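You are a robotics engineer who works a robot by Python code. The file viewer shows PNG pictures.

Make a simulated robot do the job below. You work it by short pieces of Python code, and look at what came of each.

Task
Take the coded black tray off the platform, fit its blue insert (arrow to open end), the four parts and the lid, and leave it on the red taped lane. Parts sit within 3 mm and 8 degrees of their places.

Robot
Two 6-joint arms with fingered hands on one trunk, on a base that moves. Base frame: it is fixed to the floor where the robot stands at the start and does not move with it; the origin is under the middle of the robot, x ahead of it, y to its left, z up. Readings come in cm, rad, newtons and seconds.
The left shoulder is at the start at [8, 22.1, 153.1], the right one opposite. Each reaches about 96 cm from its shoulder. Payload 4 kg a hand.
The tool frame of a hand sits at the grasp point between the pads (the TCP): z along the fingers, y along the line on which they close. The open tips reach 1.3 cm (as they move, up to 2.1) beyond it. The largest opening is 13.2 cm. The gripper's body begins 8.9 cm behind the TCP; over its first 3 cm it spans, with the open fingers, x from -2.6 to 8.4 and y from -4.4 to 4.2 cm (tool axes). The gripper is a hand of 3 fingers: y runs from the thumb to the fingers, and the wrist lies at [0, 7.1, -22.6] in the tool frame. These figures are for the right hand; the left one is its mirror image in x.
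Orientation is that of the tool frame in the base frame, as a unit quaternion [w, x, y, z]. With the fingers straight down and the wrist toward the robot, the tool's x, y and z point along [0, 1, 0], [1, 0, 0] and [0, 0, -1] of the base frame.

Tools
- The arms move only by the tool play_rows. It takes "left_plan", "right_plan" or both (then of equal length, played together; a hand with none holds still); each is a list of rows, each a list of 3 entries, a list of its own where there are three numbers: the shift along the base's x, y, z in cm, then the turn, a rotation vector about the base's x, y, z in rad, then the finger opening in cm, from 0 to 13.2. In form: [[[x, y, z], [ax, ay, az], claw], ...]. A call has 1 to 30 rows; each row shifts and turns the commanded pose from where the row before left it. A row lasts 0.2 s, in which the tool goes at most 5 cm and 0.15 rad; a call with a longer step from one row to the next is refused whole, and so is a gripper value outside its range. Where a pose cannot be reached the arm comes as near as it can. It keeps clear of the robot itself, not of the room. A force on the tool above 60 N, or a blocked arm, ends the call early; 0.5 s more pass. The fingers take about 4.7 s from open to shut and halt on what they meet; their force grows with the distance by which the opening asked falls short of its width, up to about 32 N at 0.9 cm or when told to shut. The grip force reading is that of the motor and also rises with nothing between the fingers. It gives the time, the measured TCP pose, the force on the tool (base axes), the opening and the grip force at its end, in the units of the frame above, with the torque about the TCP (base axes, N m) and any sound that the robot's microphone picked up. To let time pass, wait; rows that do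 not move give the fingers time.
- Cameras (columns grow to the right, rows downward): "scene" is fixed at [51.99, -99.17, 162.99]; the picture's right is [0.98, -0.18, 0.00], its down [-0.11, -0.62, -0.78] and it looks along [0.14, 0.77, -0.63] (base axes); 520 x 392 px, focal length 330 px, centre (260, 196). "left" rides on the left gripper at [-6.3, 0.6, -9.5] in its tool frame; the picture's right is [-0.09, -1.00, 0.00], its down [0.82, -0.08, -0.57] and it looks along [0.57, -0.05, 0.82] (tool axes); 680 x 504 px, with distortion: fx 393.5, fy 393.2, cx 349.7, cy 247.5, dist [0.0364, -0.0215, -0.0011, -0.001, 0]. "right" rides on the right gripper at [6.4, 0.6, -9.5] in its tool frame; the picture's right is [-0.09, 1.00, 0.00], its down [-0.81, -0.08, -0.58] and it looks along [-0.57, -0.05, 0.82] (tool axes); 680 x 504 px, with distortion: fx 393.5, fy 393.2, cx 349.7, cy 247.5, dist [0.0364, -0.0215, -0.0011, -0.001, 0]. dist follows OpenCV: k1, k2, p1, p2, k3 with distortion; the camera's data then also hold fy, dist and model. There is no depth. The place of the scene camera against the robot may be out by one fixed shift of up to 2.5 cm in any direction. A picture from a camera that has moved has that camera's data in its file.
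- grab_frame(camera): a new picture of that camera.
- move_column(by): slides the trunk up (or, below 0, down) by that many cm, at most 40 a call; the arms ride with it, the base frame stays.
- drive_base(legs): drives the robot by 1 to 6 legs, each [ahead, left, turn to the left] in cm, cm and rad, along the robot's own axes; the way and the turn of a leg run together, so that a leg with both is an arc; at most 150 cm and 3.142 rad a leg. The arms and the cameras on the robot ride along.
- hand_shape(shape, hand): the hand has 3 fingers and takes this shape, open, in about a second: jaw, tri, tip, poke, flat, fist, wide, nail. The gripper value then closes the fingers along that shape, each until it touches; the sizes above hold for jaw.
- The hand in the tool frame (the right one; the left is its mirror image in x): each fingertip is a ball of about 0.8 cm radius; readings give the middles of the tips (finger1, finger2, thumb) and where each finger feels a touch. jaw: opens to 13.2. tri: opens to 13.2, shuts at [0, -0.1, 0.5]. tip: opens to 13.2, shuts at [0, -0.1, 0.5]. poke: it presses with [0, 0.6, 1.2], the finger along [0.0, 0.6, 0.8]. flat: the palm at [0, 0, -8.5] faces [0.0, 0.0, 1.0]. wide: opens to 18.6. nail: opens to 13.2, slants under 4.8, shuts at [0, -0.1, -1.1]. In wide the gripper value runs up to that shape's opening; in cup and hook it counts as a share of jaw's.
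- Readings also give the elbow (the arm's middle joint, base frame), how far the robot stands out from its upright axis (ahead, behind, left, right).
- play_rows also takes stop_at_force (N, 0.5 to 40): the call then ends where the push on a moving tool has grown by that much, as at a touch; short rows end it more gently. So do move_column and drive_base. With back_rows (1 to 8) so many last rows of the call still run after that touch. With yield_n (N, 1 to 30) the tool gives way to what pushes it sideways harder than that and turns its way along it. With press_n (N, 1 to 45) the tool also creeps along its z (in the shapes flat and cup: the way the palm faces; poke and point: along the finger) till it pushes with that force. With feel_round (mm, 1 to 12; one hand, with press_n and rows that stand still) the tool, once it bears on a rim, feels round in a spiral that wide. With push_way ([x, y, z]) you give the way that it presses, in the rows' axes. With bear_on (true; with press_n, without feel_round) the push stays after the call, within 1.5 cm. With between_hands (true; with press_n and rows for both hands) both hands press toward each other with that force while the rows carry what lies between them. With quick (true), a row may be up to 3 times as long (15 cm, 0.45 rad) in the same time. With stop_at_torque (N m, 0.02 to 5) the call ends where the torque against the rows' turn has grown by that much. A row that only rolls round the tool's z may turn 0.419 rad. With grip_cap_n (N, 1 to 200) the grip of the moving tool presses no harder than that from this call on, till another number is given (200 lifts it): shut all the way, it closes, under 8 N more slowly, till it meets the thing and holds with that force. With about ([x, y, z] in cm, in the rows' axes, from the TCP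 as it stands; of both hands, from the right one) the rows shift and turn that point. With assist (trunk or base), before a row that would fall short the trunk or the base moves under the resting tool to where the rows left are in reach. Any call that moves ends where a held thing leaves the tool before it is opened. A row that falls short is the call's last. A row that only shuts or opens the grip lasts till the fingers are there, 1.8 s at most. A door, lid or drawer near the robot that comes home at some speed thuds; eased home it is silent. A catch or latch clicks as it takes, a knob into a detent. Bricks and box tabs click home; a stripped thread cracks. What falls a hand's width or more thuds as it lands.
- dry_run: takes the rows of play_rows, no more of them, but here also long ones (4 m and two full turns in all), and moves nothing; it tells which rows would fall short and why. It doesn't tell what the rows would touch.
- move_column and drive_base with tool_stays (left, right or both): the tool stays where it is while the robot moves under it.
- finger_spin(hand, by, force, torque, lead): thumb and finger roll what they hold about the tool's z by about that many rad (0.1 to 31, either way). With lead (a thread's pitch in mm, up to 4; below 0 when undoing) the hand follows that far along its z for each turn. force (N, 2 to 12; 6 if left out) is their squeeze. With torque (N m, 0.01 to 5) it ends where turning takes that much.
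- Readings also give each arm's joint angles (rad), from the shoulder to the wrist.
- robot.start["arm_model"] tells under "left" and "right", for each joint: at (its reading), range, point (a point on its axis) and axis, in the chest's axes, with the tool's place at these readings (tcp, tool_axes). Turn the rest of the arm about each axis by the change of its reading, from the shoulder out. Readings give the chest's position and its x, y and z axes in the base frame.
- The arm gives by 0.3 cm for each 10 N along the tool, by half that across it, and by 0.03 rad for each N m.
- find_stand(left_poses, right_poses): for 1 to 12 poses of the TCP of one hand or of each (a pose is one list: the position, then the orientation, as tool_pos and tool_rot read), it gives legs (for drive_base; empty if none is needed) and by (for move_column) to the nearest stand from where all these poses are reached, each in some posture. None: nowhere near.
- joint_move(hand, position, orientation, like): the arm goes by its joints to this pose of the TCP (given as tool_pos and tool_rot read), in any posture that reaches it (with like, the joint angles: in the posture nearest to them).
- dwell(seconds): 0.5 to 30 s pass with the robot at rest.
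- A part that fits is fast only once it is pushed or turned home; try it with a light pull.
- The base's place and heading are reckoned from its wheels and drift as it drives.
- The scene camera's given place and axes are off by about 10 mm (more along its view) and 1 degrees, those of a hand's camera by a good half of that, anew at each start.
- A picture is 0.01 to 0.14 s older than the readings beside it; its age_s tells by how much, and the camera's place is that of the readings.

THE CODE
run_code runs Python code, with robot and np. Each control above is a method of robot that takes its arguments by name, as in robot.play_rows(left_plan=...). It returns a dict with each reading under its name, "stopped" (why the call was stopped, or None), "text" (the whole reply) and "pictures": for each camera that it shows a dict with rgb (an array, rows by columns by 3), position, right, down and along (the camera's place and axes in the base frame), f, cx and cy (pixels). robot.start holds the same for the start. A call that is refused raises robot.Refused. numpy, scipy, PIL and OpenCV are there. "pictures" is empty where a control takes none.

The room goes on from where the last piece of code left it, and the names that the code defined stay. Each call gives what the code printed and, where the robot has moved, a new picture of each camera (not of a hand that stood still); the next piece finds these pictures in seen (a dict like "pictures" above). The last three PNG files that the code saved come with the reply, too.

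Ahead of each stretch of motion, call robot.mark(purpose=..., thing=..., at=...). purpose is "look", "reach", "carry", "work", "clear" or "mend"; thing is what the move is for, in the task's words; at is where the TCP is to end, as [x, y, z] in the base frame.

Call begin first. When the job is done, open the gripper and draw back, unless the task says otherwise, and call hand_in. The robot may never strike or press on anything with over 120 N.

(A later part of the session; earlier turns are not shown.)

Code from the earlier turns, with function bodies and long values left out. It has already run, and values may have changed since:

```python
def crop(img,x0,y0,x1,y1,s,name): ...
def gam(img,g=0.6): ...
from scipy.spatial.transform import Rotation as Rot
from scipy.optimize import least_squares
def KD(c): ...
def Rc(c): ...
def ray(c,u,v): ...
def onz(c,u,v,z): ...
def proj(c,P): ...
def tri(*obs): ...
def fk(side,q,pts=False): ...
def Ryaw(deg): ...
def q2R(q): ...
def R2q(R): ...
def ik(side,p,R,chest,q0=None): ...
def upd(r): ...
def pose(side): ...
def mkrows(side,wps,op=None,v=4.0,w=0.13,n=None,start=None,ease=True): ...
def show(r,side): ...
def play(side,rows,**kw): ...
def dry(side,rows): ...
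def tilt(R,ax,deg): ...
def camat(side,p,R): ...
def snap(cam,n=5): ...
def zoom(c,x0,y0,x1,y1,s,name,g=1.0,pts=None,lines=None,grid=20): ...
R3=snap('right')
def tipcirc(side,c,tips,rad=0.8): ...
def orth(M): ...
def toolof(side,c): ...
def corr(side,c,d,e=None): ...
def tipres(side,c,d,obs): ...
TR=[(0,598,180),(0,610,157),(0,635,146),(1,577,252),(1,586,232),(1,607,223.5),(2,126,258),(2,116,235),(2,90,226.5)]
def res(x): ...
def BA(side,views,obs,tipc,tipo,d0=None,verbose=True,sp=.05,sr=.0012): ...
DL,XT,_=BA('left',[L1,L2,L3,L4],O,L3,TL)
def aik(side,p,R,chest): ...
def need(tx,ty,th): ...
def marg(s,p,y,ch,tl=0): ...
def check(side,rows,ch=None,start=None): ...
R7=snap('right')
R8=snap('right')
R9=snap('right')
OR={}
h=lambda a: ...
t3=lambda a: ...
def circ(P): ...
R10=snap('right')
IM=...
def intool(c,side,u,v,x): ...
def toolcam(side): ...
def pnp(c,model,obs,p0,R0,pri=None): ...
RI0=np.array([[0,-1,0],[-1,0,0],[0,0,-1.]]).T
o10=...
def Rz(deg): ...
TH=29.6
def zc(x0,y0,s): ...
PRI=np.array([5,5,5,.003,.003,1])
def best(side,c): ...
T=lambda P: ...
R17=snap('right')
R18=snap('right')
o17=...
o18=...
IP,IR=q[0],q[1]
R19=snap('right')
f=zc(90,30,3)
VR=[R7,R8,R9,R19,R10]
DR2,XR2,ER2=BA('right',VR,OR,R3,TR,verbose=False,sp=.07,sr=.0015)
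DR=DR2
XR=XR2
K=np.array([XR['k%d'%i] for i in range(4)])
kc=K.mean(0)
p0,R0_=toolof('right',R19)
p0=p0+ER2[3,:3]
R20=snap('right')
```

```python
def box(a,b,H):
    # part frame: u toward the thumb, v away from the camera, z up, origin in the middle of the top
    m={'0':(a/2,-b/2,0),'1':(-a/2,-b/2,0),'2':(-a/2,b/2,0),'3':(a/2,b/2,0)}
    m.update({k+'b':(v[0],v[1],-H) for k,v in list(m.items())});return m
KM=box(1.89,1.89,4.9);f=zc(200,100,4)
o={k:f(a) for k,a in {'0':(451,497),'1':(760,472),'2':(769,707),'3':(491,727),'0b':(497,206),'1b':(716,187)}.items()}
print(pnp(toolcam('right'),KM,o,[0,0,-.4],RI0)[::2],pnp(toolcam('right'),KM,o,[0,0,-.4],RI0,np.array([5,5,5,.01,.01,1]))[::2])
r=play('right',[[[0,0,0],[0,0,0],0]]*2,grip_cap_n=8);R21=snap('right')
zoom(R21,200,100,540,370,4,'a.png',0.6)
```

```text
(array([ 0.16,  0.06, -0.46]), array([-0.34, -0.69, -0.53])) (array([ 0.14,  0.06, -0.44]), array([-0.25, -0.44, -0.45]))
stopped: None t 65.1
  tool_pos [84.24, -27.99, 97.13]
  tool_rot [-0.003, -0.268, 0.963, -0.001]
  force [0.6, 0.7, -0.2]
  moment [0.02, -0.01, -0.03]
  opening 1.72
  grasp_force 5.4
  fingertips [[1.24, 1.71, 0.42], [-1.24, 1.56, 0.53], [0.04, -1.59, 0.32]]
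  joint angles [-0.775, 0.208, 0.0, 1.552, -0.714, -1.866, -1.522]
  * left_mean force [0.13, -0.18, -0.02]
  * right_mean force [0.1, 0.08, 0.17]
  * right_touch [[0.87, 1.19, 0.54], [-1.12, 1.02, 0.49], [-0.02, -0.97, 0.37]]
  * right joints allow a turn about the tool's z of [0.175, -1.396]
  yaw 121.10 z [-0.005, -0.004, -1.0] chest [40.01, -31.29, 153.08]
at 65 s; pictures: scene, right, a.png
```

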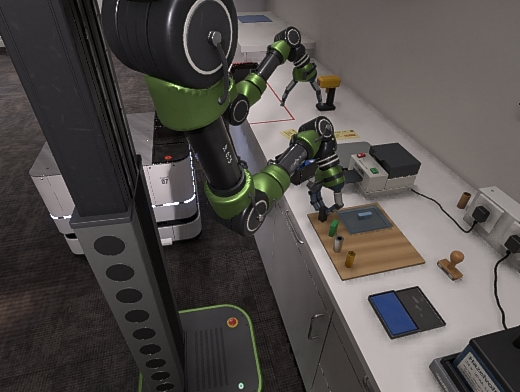

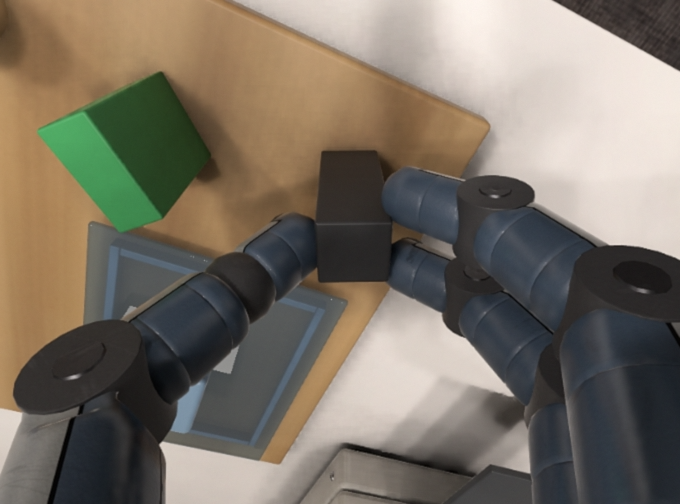

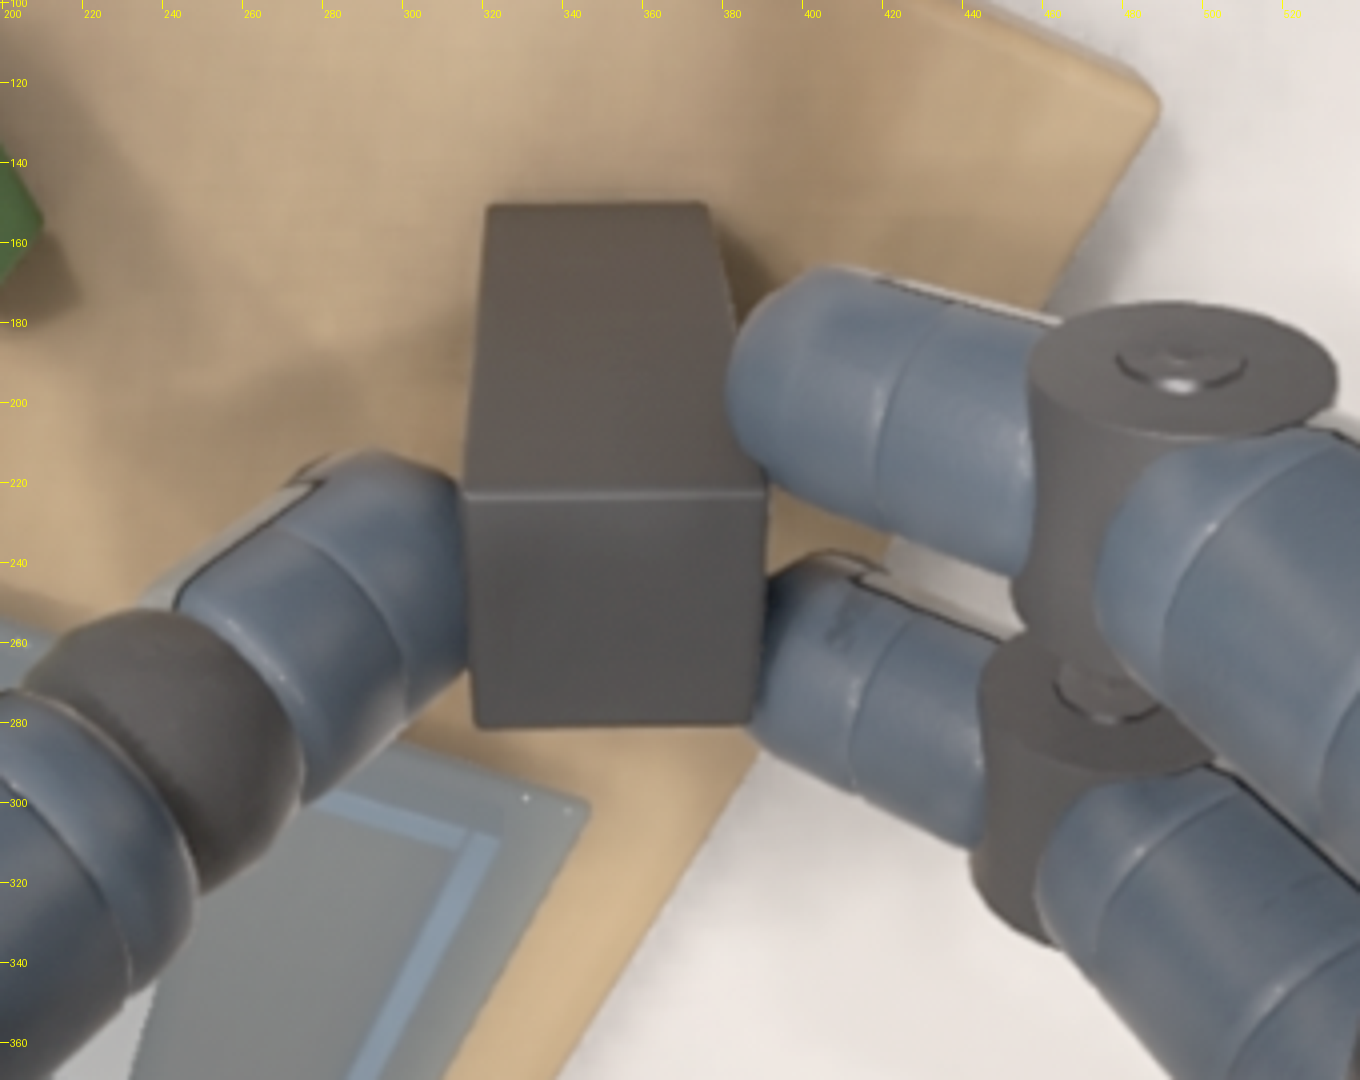

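```python
o={k:f(a) for k,a in {'0':(461,496),'1':(770,492),'2':(755,725),'3':(474,730),'0b':(486,204),'1b':(708,202)}.items()}
pK,RK,a,e=pnp(toolcam('right'),KM,o,[0,0,-.4],RI0,np.array([5,5,5,.02,.02,1]));print(pK,a,e)
q=pnp(corr('right',R18,DR),IM,o18,IP,Rz(TH),PRI);q2=pnp(corr('right',R17,DR),IM,o17,IP,Rz(TH),PRI);print(q[0],q[2],q2[0],q2[2])
IP=(q[0]+q2[0])/2;IH=TH+(q[2][2]+q2[2][2])/2;IR=Rz(IH)
POCK={'sq':(3.56,-2.24,0),'hx':(3.56,2.24,0),'sl':(-3.61,2.255,0),'rd':(-3.61,-2.24,0)}
Rt=IR@RK.T;top=IP+IR@POCK['sq']+[0,0,4.9+3.0];tp=top-Rt@pK;print(tp)
robot.mark(purpose='carry',thing='black square part',at=[tp[0],tp[1],97.0])
p,R=pose('right')
rows=mkrows('right',[(p+[0,0,2],R),([85.3,-22,104],Ryaw(146)),([88.6,-6,106],tilt(Rt,[0,0,1],-12)),([tp[0],tp[1],105],Rt),(tp,Rt)],op=0,v=3.2,w=0.135,start=best('right',R21));check('right',rows)
r=play('right',rows);R22=snap('right');L14=snap('left');print(toolof('right',R22)[0])
zoom(R22,200,60,540,330,4,'a.png',0.6);zoom(L14,300,250,480,450,6,'b.png',0.5,grid=10)
```

```text
[ 0.12  0.04 -0.52] [ 1.22 -0.56  4.64] 0.4785494244717509
[85.23 -0.75 94.19] [0.02 0.   0.43] [85.05 -0.8  94.24] [0.01 0.04 0.37]
[ 89.3   -0.83 101.59]
right 15 [0.12 0.14 0.18 0.23 0.29 0.36 0.43 0.49 0.56 0.56 0.45 0.35 0.27 0.23 0.25]
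stopped: None t 68.7
  tool_pos [89.35, -0.88, 101.52]
  tool_rot [0.012, 0.884, -0.467, -0.003]
  force [-0.1, -0.6, 0.2]
  moment [0.02, -0.01, 0.0]
  opening 1.56
  grasp_force 5.8
  fingertips [[1.24, 1.71, 0.42], [-1.24, 1.56, 0.53], [-0.03, -1.63, 0.39]]
  joint angles [-0.942, 0.677, 0.0, 0.951, -0.253, -0.997, -2.737]
  * right_touch [[0.86, 1.05, 0.51], [-1.12, 0.86, 0.49], [-0.1, -0.95, 0.43]]
  * right joints allow a turn about the tool's z of [0.873, -0.175]
  yaw -145.70 z [-0.017, -0.018, -1.0] chest [40.09, -31.21, 153.18]
[ 89.25  -0.77 101.55]
at 69 s; pictures: scene, right, a.png, b.png
```

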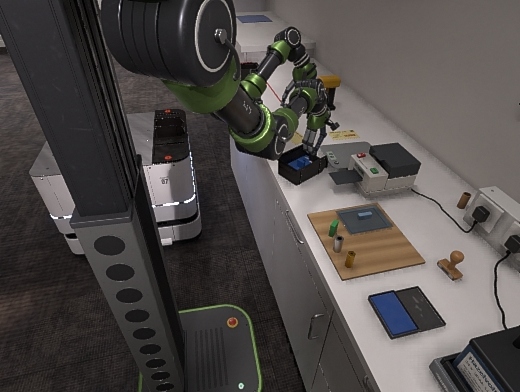

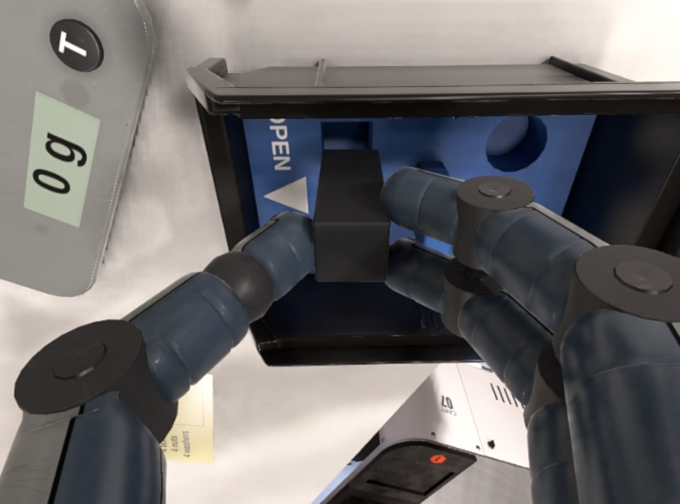

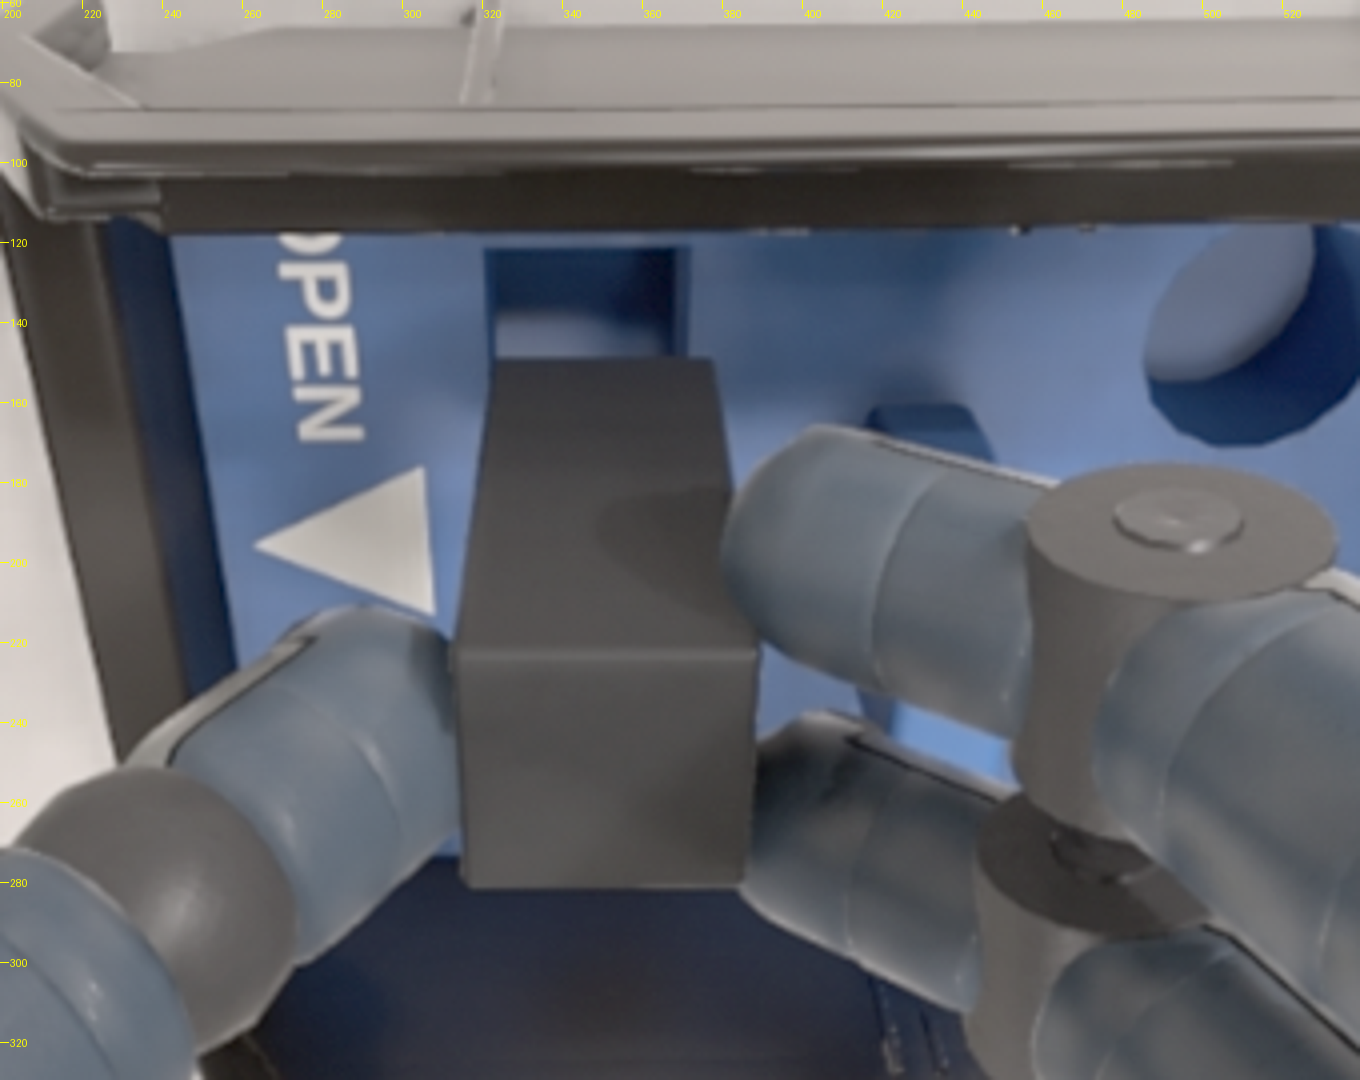

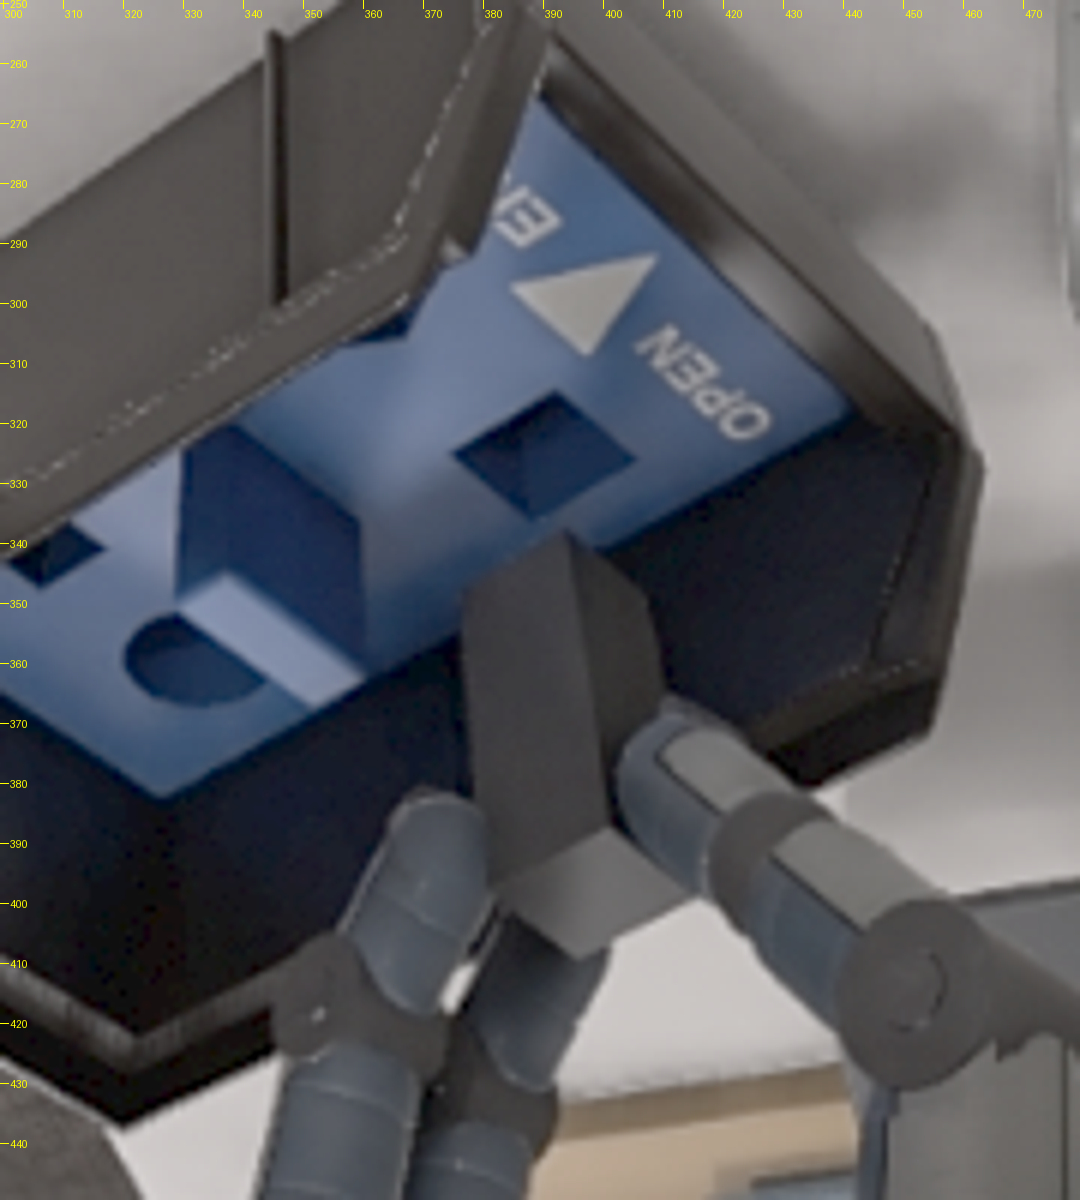

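```python
def rel(cR,cL,insR,insL,partR,partL,model,p0,H,pock,extra=None,rpri=np.array([.06,.06,.2])):
    # all in the insert frame
    def cam(side,c,e):
        cc=corr(side,c,DR if side=='right' else DL,e);M=IR.T@Rc(cc);o=dict(cc);o.update(position=IR.T@(cc['position']-IP),right=M[:,0],down=M[:,1],along=M[:,2]);return o
    def f(x):
        a=cam('right',cR,x[:6]);b=cam('left',cL,x[6:12]);Rp=Rot.from_rotvec(x[15:]).as_matrix()
        o=[x[:3]/.12,x[3:6]/.004,x[6:9]/.3,x[9:12]/.008,x[15:]/rpri]
        for c,oi,op in ((a,insR,partR),(b,insL,partL)):
            if oi:o.append((proj(c,[IM[k] for k in oi])-list(oi.values())).ravel()/.6)
            if op:o.append((proj(c,np.array([model[k] for k in op])@Rp.T+x[12:15])-list(op.values())).ravel()/.6)
        if extra: o.append(extra(a,b,x[12:15],Rp))
        return np.concatenate(o)
    s=least_squares(f,np.r_[np.zeros(12),p0,0,0,0],x_scale='jac');x=s.x;Rp=Rot.from_rotvec(x[15:]).as_matrix()
    top=x[12:15];bot=top+Rp@[0,0,-H]
    print('cost',round(s.cost,1),len(s.fun),'eR',x[:3],'eL',x[6:9]);print('top-pocket',top-pock,'bottom-pocket',bot-pock,'rot',np.degrees(x[15:]))
    tcp=IR.T@(toolof('right',cR)[0]+x[:3]-IP);print('tcp',tcp)
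    return top,Rp,tcp
f=zc(200,60,4);g=zc(300,250,6)
mp=lambda f,d:{k:f(a) for k,a in d.items()}
iR=mp(f,dict(sq0=(484,248),sq1=(692,246),arr0=(251,546),arr1=(424,464),arr2=(436,617)))
kR=mp(f,{'0':(451,654),'1':(761,654),'2':(742,888),'3':(461,888),'0b':(495,358),'1b':(712,358)})
iL=mp(g,dict(i_br=(162,800),arr0=(658,252),arr1=(588,358),arr2=(508,287),sq0=(638,459),sq3=(556,391),sq2=(452,453),sq1=(533,522),sl1=(42,587),sl0=(107,548)))
kL=mp(g,{'3':(611,826),'0':(698,896),'1':(579,959),'2':(492,889),'3b':(567,528),'0b':(645,592),'2b':(463,592)})
top,Rp,tcp=rel(R22,L14,iR,iL,kR,kL,KM,np.array(POCK['sq'])+[0,0,7.9],4.9,POCK['sq'])
```

```text
cost 15.9 71 eR [-0.01  0.01 -0.23] eL [-0.06  0.01  0.12]
top-pocket [0.09 0.1  7.57] bottom-pocket [-0.03  0.06  2.67] rot [-0.39  1.45 -0.96]
tcp [ 3.56 -2.03  7.11]
at 69 s; pictures: none, as the robot has not moved
```

```python
def align_rows(top,Rp,tcp,pock,H,hgt,n=3):
    new=np.array(pock)+[0,0,H+hgt]+Rp.T@(tcp-top);d=IR@(new-tcp);w=IR@Rot.from_matrix(Rp.T).as_rotvec()
    return [[(d/n).tolist(),(w/n).tolist(),0]]*n
rows=align_rows(top,Rp,tcp,POCK['sq'],4.9,0.6)
r=play('right',rows);R23=snap('right');L15=snap('left')
zoom(R23,200,60,540,330,4,'a.png',0.6);zoom(L15,300,250,480,450,6,'b.png',0.5,grid=10)
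```

```text
stopped: None t 70.0
  tool_pos [89.14, -0.96, 99.49]
  tool_rot [0.0, 0.889, -0.458, 0.003]
  force [0.3, -0.4, 0.3]
  moment [-0.03, 0.01, -0.05]
  opening 1.55
  grasp_force 5.4
  fingertips [[1.24, 1.71, 0.42], [-1.21, 1.47, 0.44], [-0.03, -1.63, 0.39]]
  joint angles [-0.944, 0.651, 0.0, 0.934, -0.26, -0.925, -2.738]
  * right_touch [[0.94, 1.17, 0.51], [-1.11, 0.89, 0.49], [-0.1, -1.01, 0.4]]
  * right joints allow a turn about the tool's z of [0.873, -0.175]
  yaw -144.51 z [0.005, -0.003, -1.0] chest [40.09, -31.21, 153.18]
at 70 s; pictures: scene, right, a.png, b.png
```

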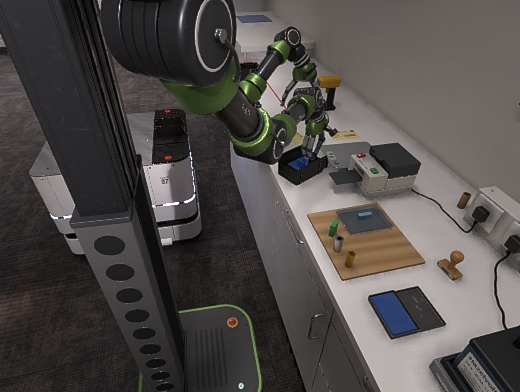

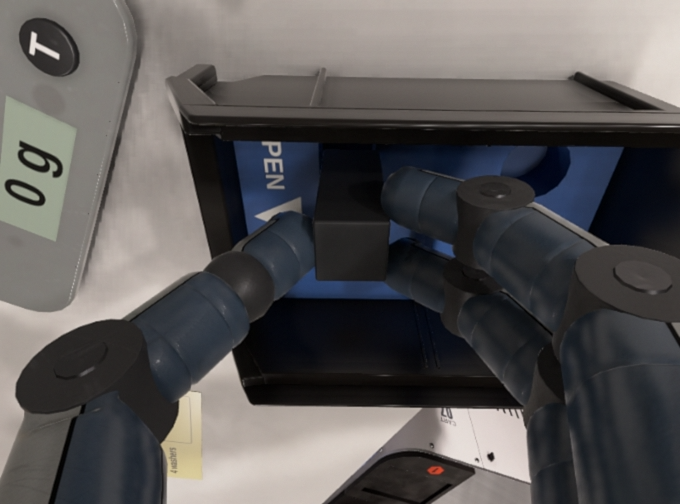

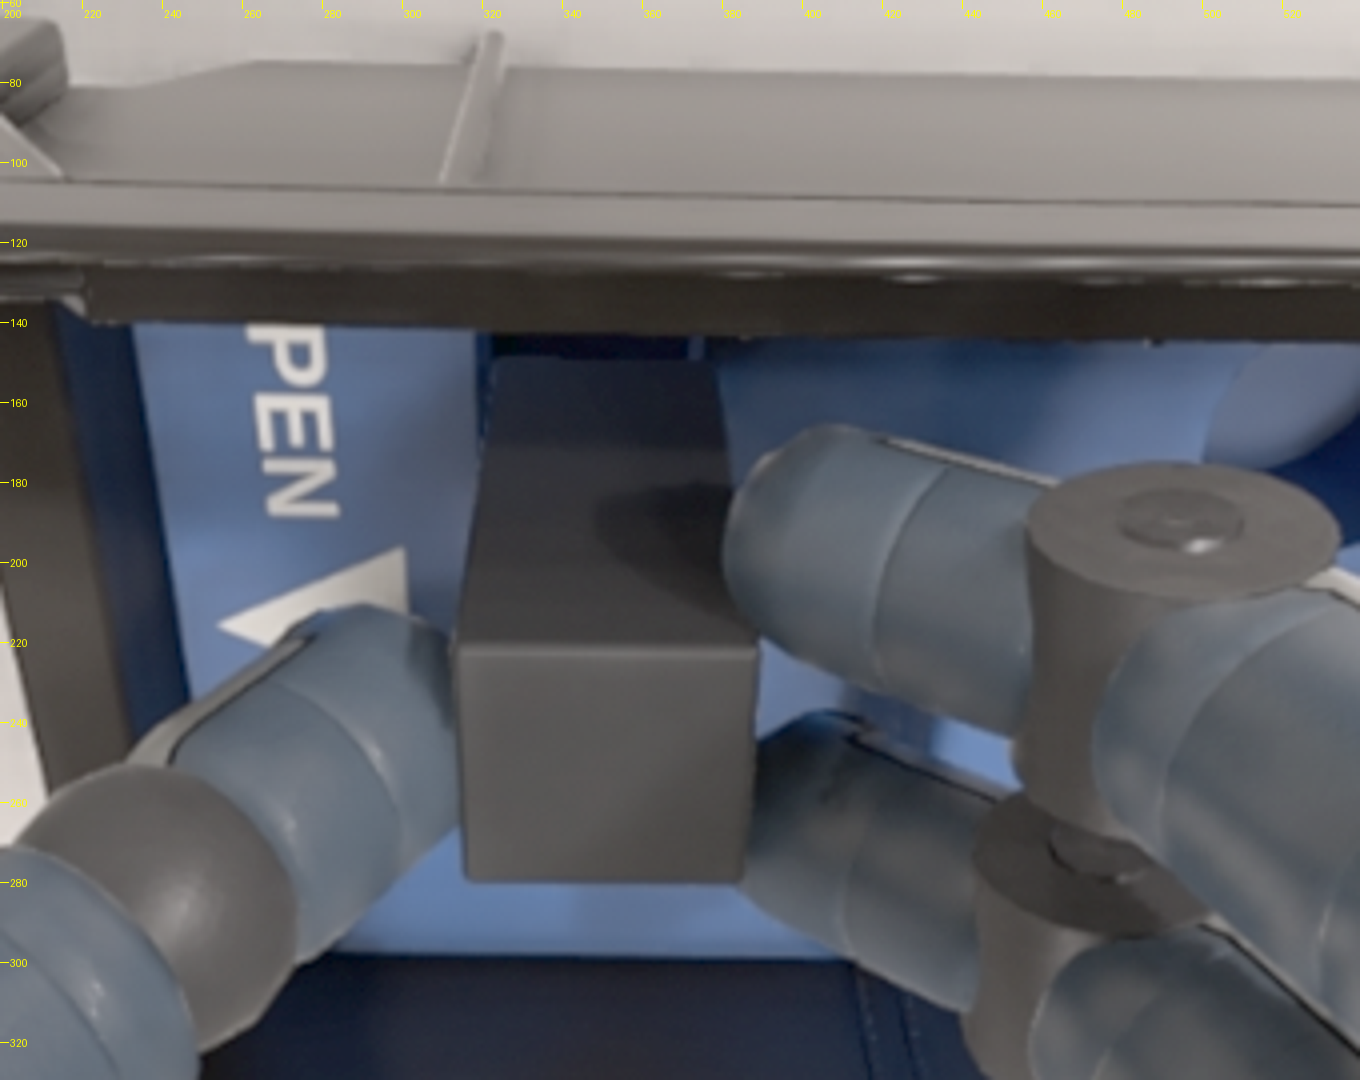

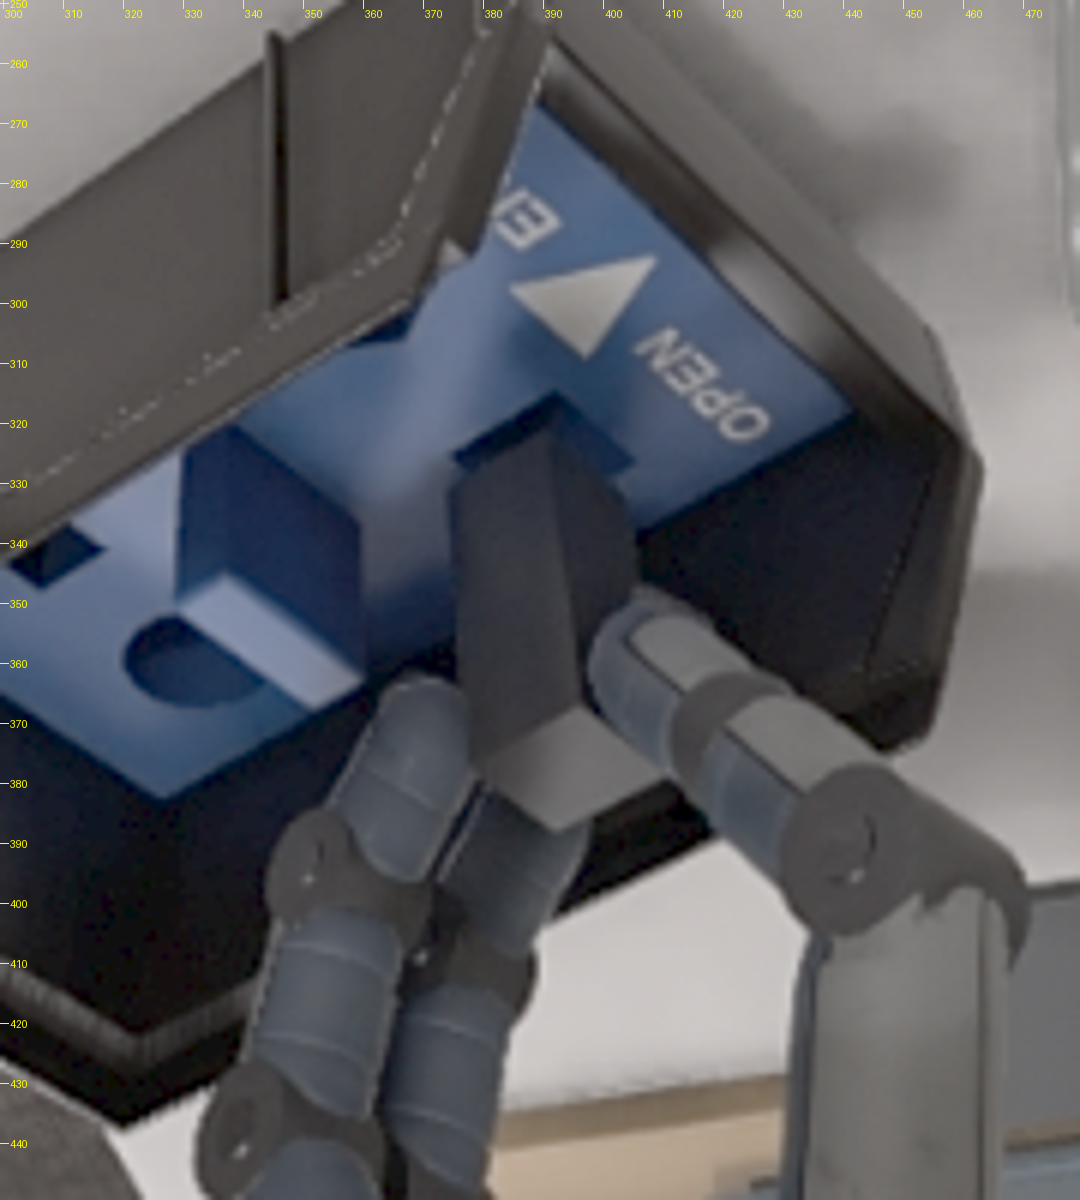

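```python
def linesR(L):
    return lambda a,b,t,Rp:np.array([(onz(a,*uv,0)[ax]-val)/.025 for uv,ax,val in L])
iR=mp(f,dict(arr0=(215,625),arr1=(405,545)))
kR=mp(f,{'0':(452,651),'1':(761,651),'2':(743,883),'3':(464,882),'0b':(495,357),'1b':(714,360)})
iL=mp(g,dict(i_br=(162,801),arr0=(658,254),arr1=(587,360),arr2=(508,289),sq0=(638,460),sq3=(556,393),sq2=(452,455),sl1=(42,588),sl0=(107,549)))
kL=mp(g,{'3':(585,702),'0':(671,773),'1':(556,833),'2':(472,763),'3b':(549,428),'0b':(627,492),'2b':(450,490)})
top,Rp,tcp=rel(R23,L15,iR,iL,kR,kL,KM,np.array(POCK['sq'])+[0,0,5.5],4.9,POCK['sq'],linesR([(f((476,345)),0,4.59),(f((705,348)),0,2.53),(f((340,953)),1,4.515),(f((840,961)),1,4.515)]))
off=(top+Rp@[0,0,-4.9]-POCK['sq']);d=IR@[-off[0],-off[1],0]
if np.linalg.norm(d)<0.3:
    rows=[[(d+[0,0,-0.1]).tolist(),[0,0,0],0]]+[[[0,0,-(off[2]+1.3-.1)/9],[0,0,0],0]]*9
    r=play('right',rows,stop_at_force=3);R24=snap('right');L16=snap('left')
    zoom(R24,200,60,540,330,4,'a.png',0.6);zoom(L16,300,250,480,450,6,'b.png',0.5,grid=10)
```

```text
cost 16.5 67 eR [-0.06 -0.01 -0.15] eL [-0.13  0.03  0.04]
top-pocket [-0.11  0.06  5.55] bottom-pocket [-0.1   0.05  0.65] rot [-0.02 -0.11  0.27]
tcp [ 3.4  -2.1   5.14]
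stopped: None t 72.6
  tool_pos [89.34, -0.95, 97.52]
  tool_rot [0.001, 0.889, -0.458, 0.002]
  force [0.8, -0.6, 0.5]
  moment [0.01, 0.02, 0.01]
  opening 1.55
  grasp_force 6.1
  fingertips [[1.24, 1.71, 0.42], [-1.21, 1.47, 0.44], [-0.03, -1.63, 0.39]]
  joint angles [-0.942, 0.665, 0.0, 0.85, -0.274, -0.859, -2.717]
  * right_touch [[0.9, 1.11, 0.49], [-1.14, 1.32, 0.54], [-0.06, -0.94, 0.4]]
  * right joints allow a turn about the tool's z of [0.698, -0.175]
  yaw -144.51 z [0.003, -0.004, -1.0] chest [40.08, -31.21, 153.18]
at 73 s; pictures: scene, right, a.png, b.png
```

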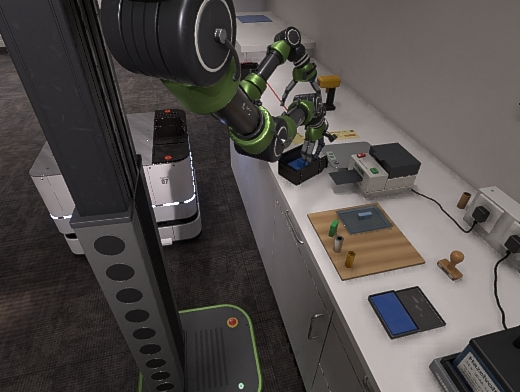

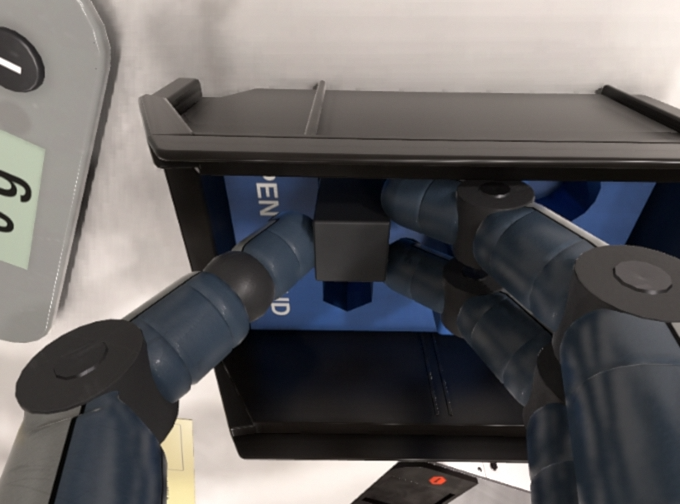

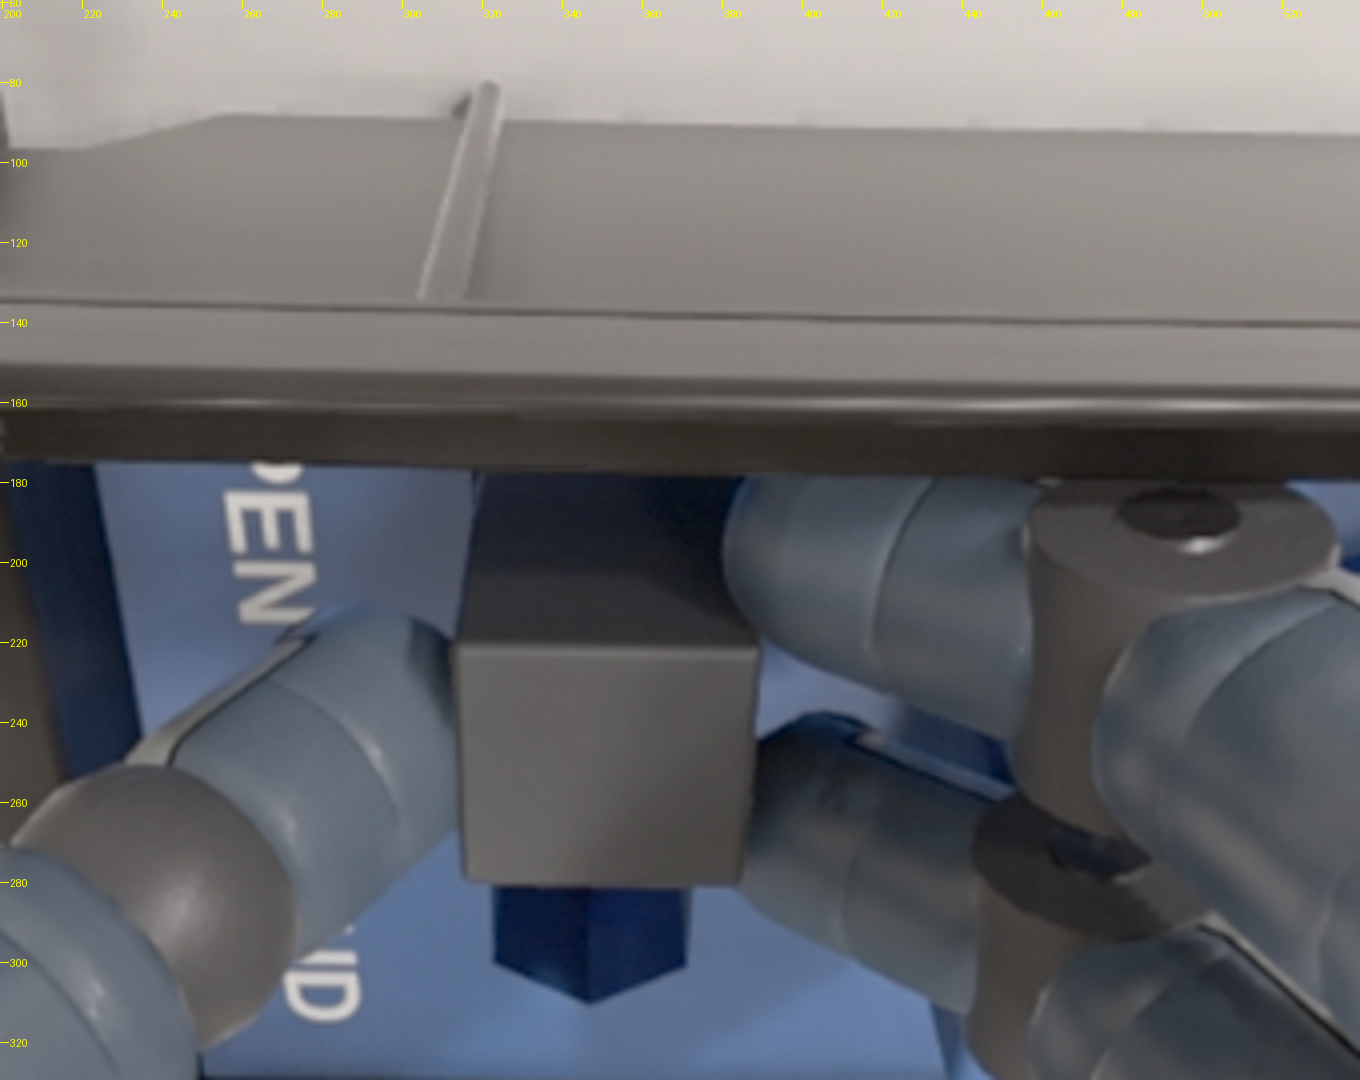

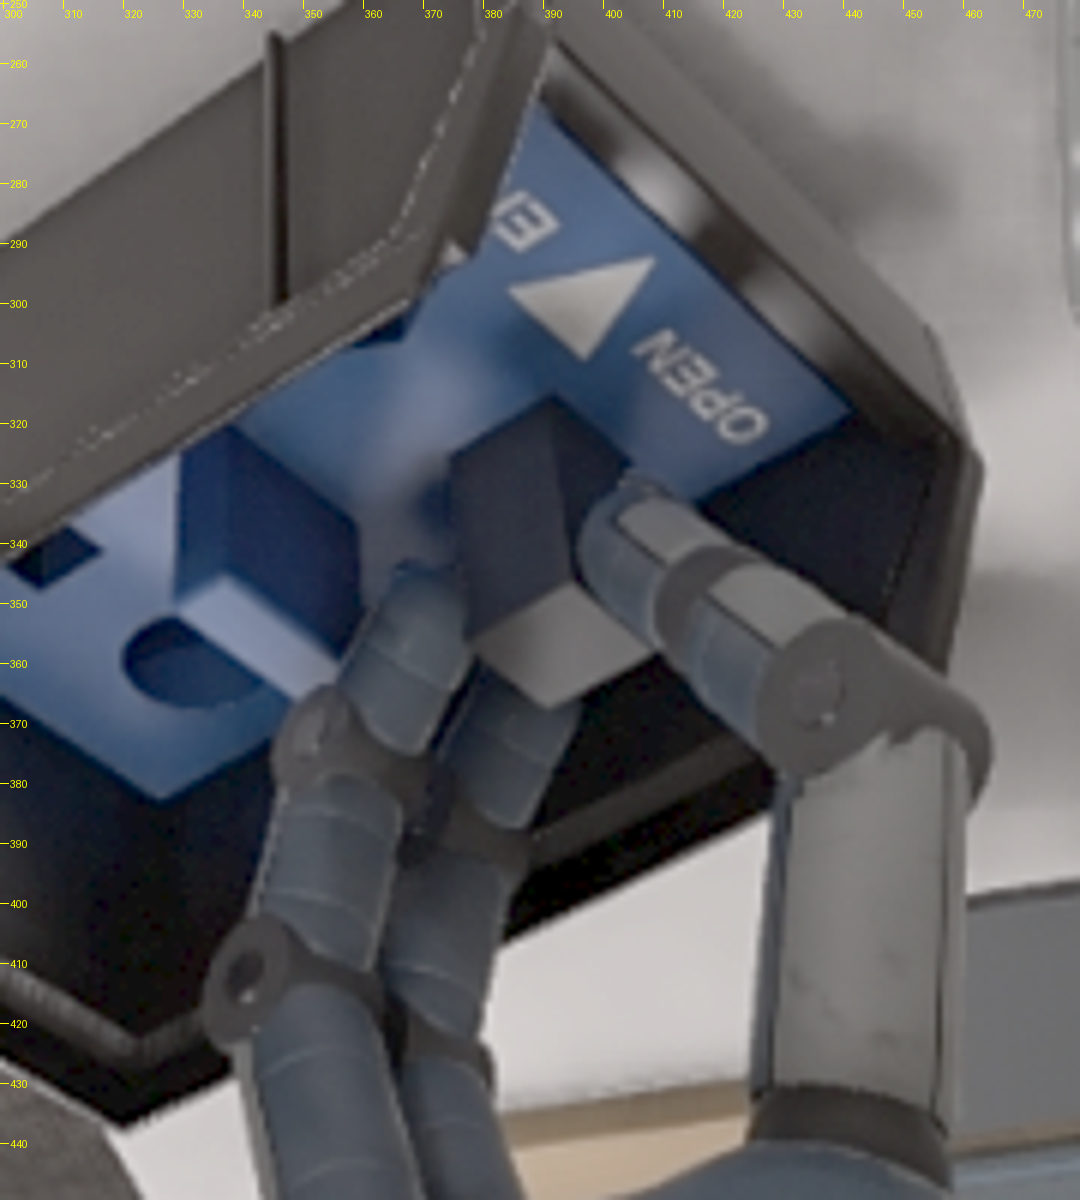

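```python
robot.mark(purpose='clear',thing='black square part',at=[89,-1.5,102.5])
r=play('right',[[[0,0,0.15],[0,0,0],2.4],[[0,0,0.25],[0,0,0],2.4],[[0,0,0.3],[0,0,0],2.4],[[0,0,0.8],[0,0,0],2.4],[[0,0,1.8],[0,0,0],4.4],[[-0.3,-0.4,1.7],[0,0,-0.04],4.4]])
R25=snap('right');L17=snap('left')
zoom(R25,200,60,540,330,4,'a.png',0.6);zoom(L17,300,250,480,450,6,'b.png',0.5,grid=10)
```

```text
stopped: None t 74.2
  tool_pos [88.81, -1.37, 102.59]
  tool_rot [-0.001, 0.88, -0.475, 0.002]
  force [-0.4, -0.1, -0.6]
  moment [-0.01, -0.01, -0.02]
  opening 4.31
  grasp_force 0.1
  fingertips [[1.26, 2.98, 0.45], [-1.21, 3.02, 0.6], [0.0, -3.17, 0.41]]
  joint angles [-0.948, 0.63, 0.0, 1.059, -0.274, -1.035, -2.721]
  * right joints allow a turn about the tool's z of [1.222, -0.175]
  yaw -146.72 z [0.004, -0.0, -1.0] chest [40.05, -31.22, 153.18]
at 74 s; pictures: scene, right, a.png, b.png
```

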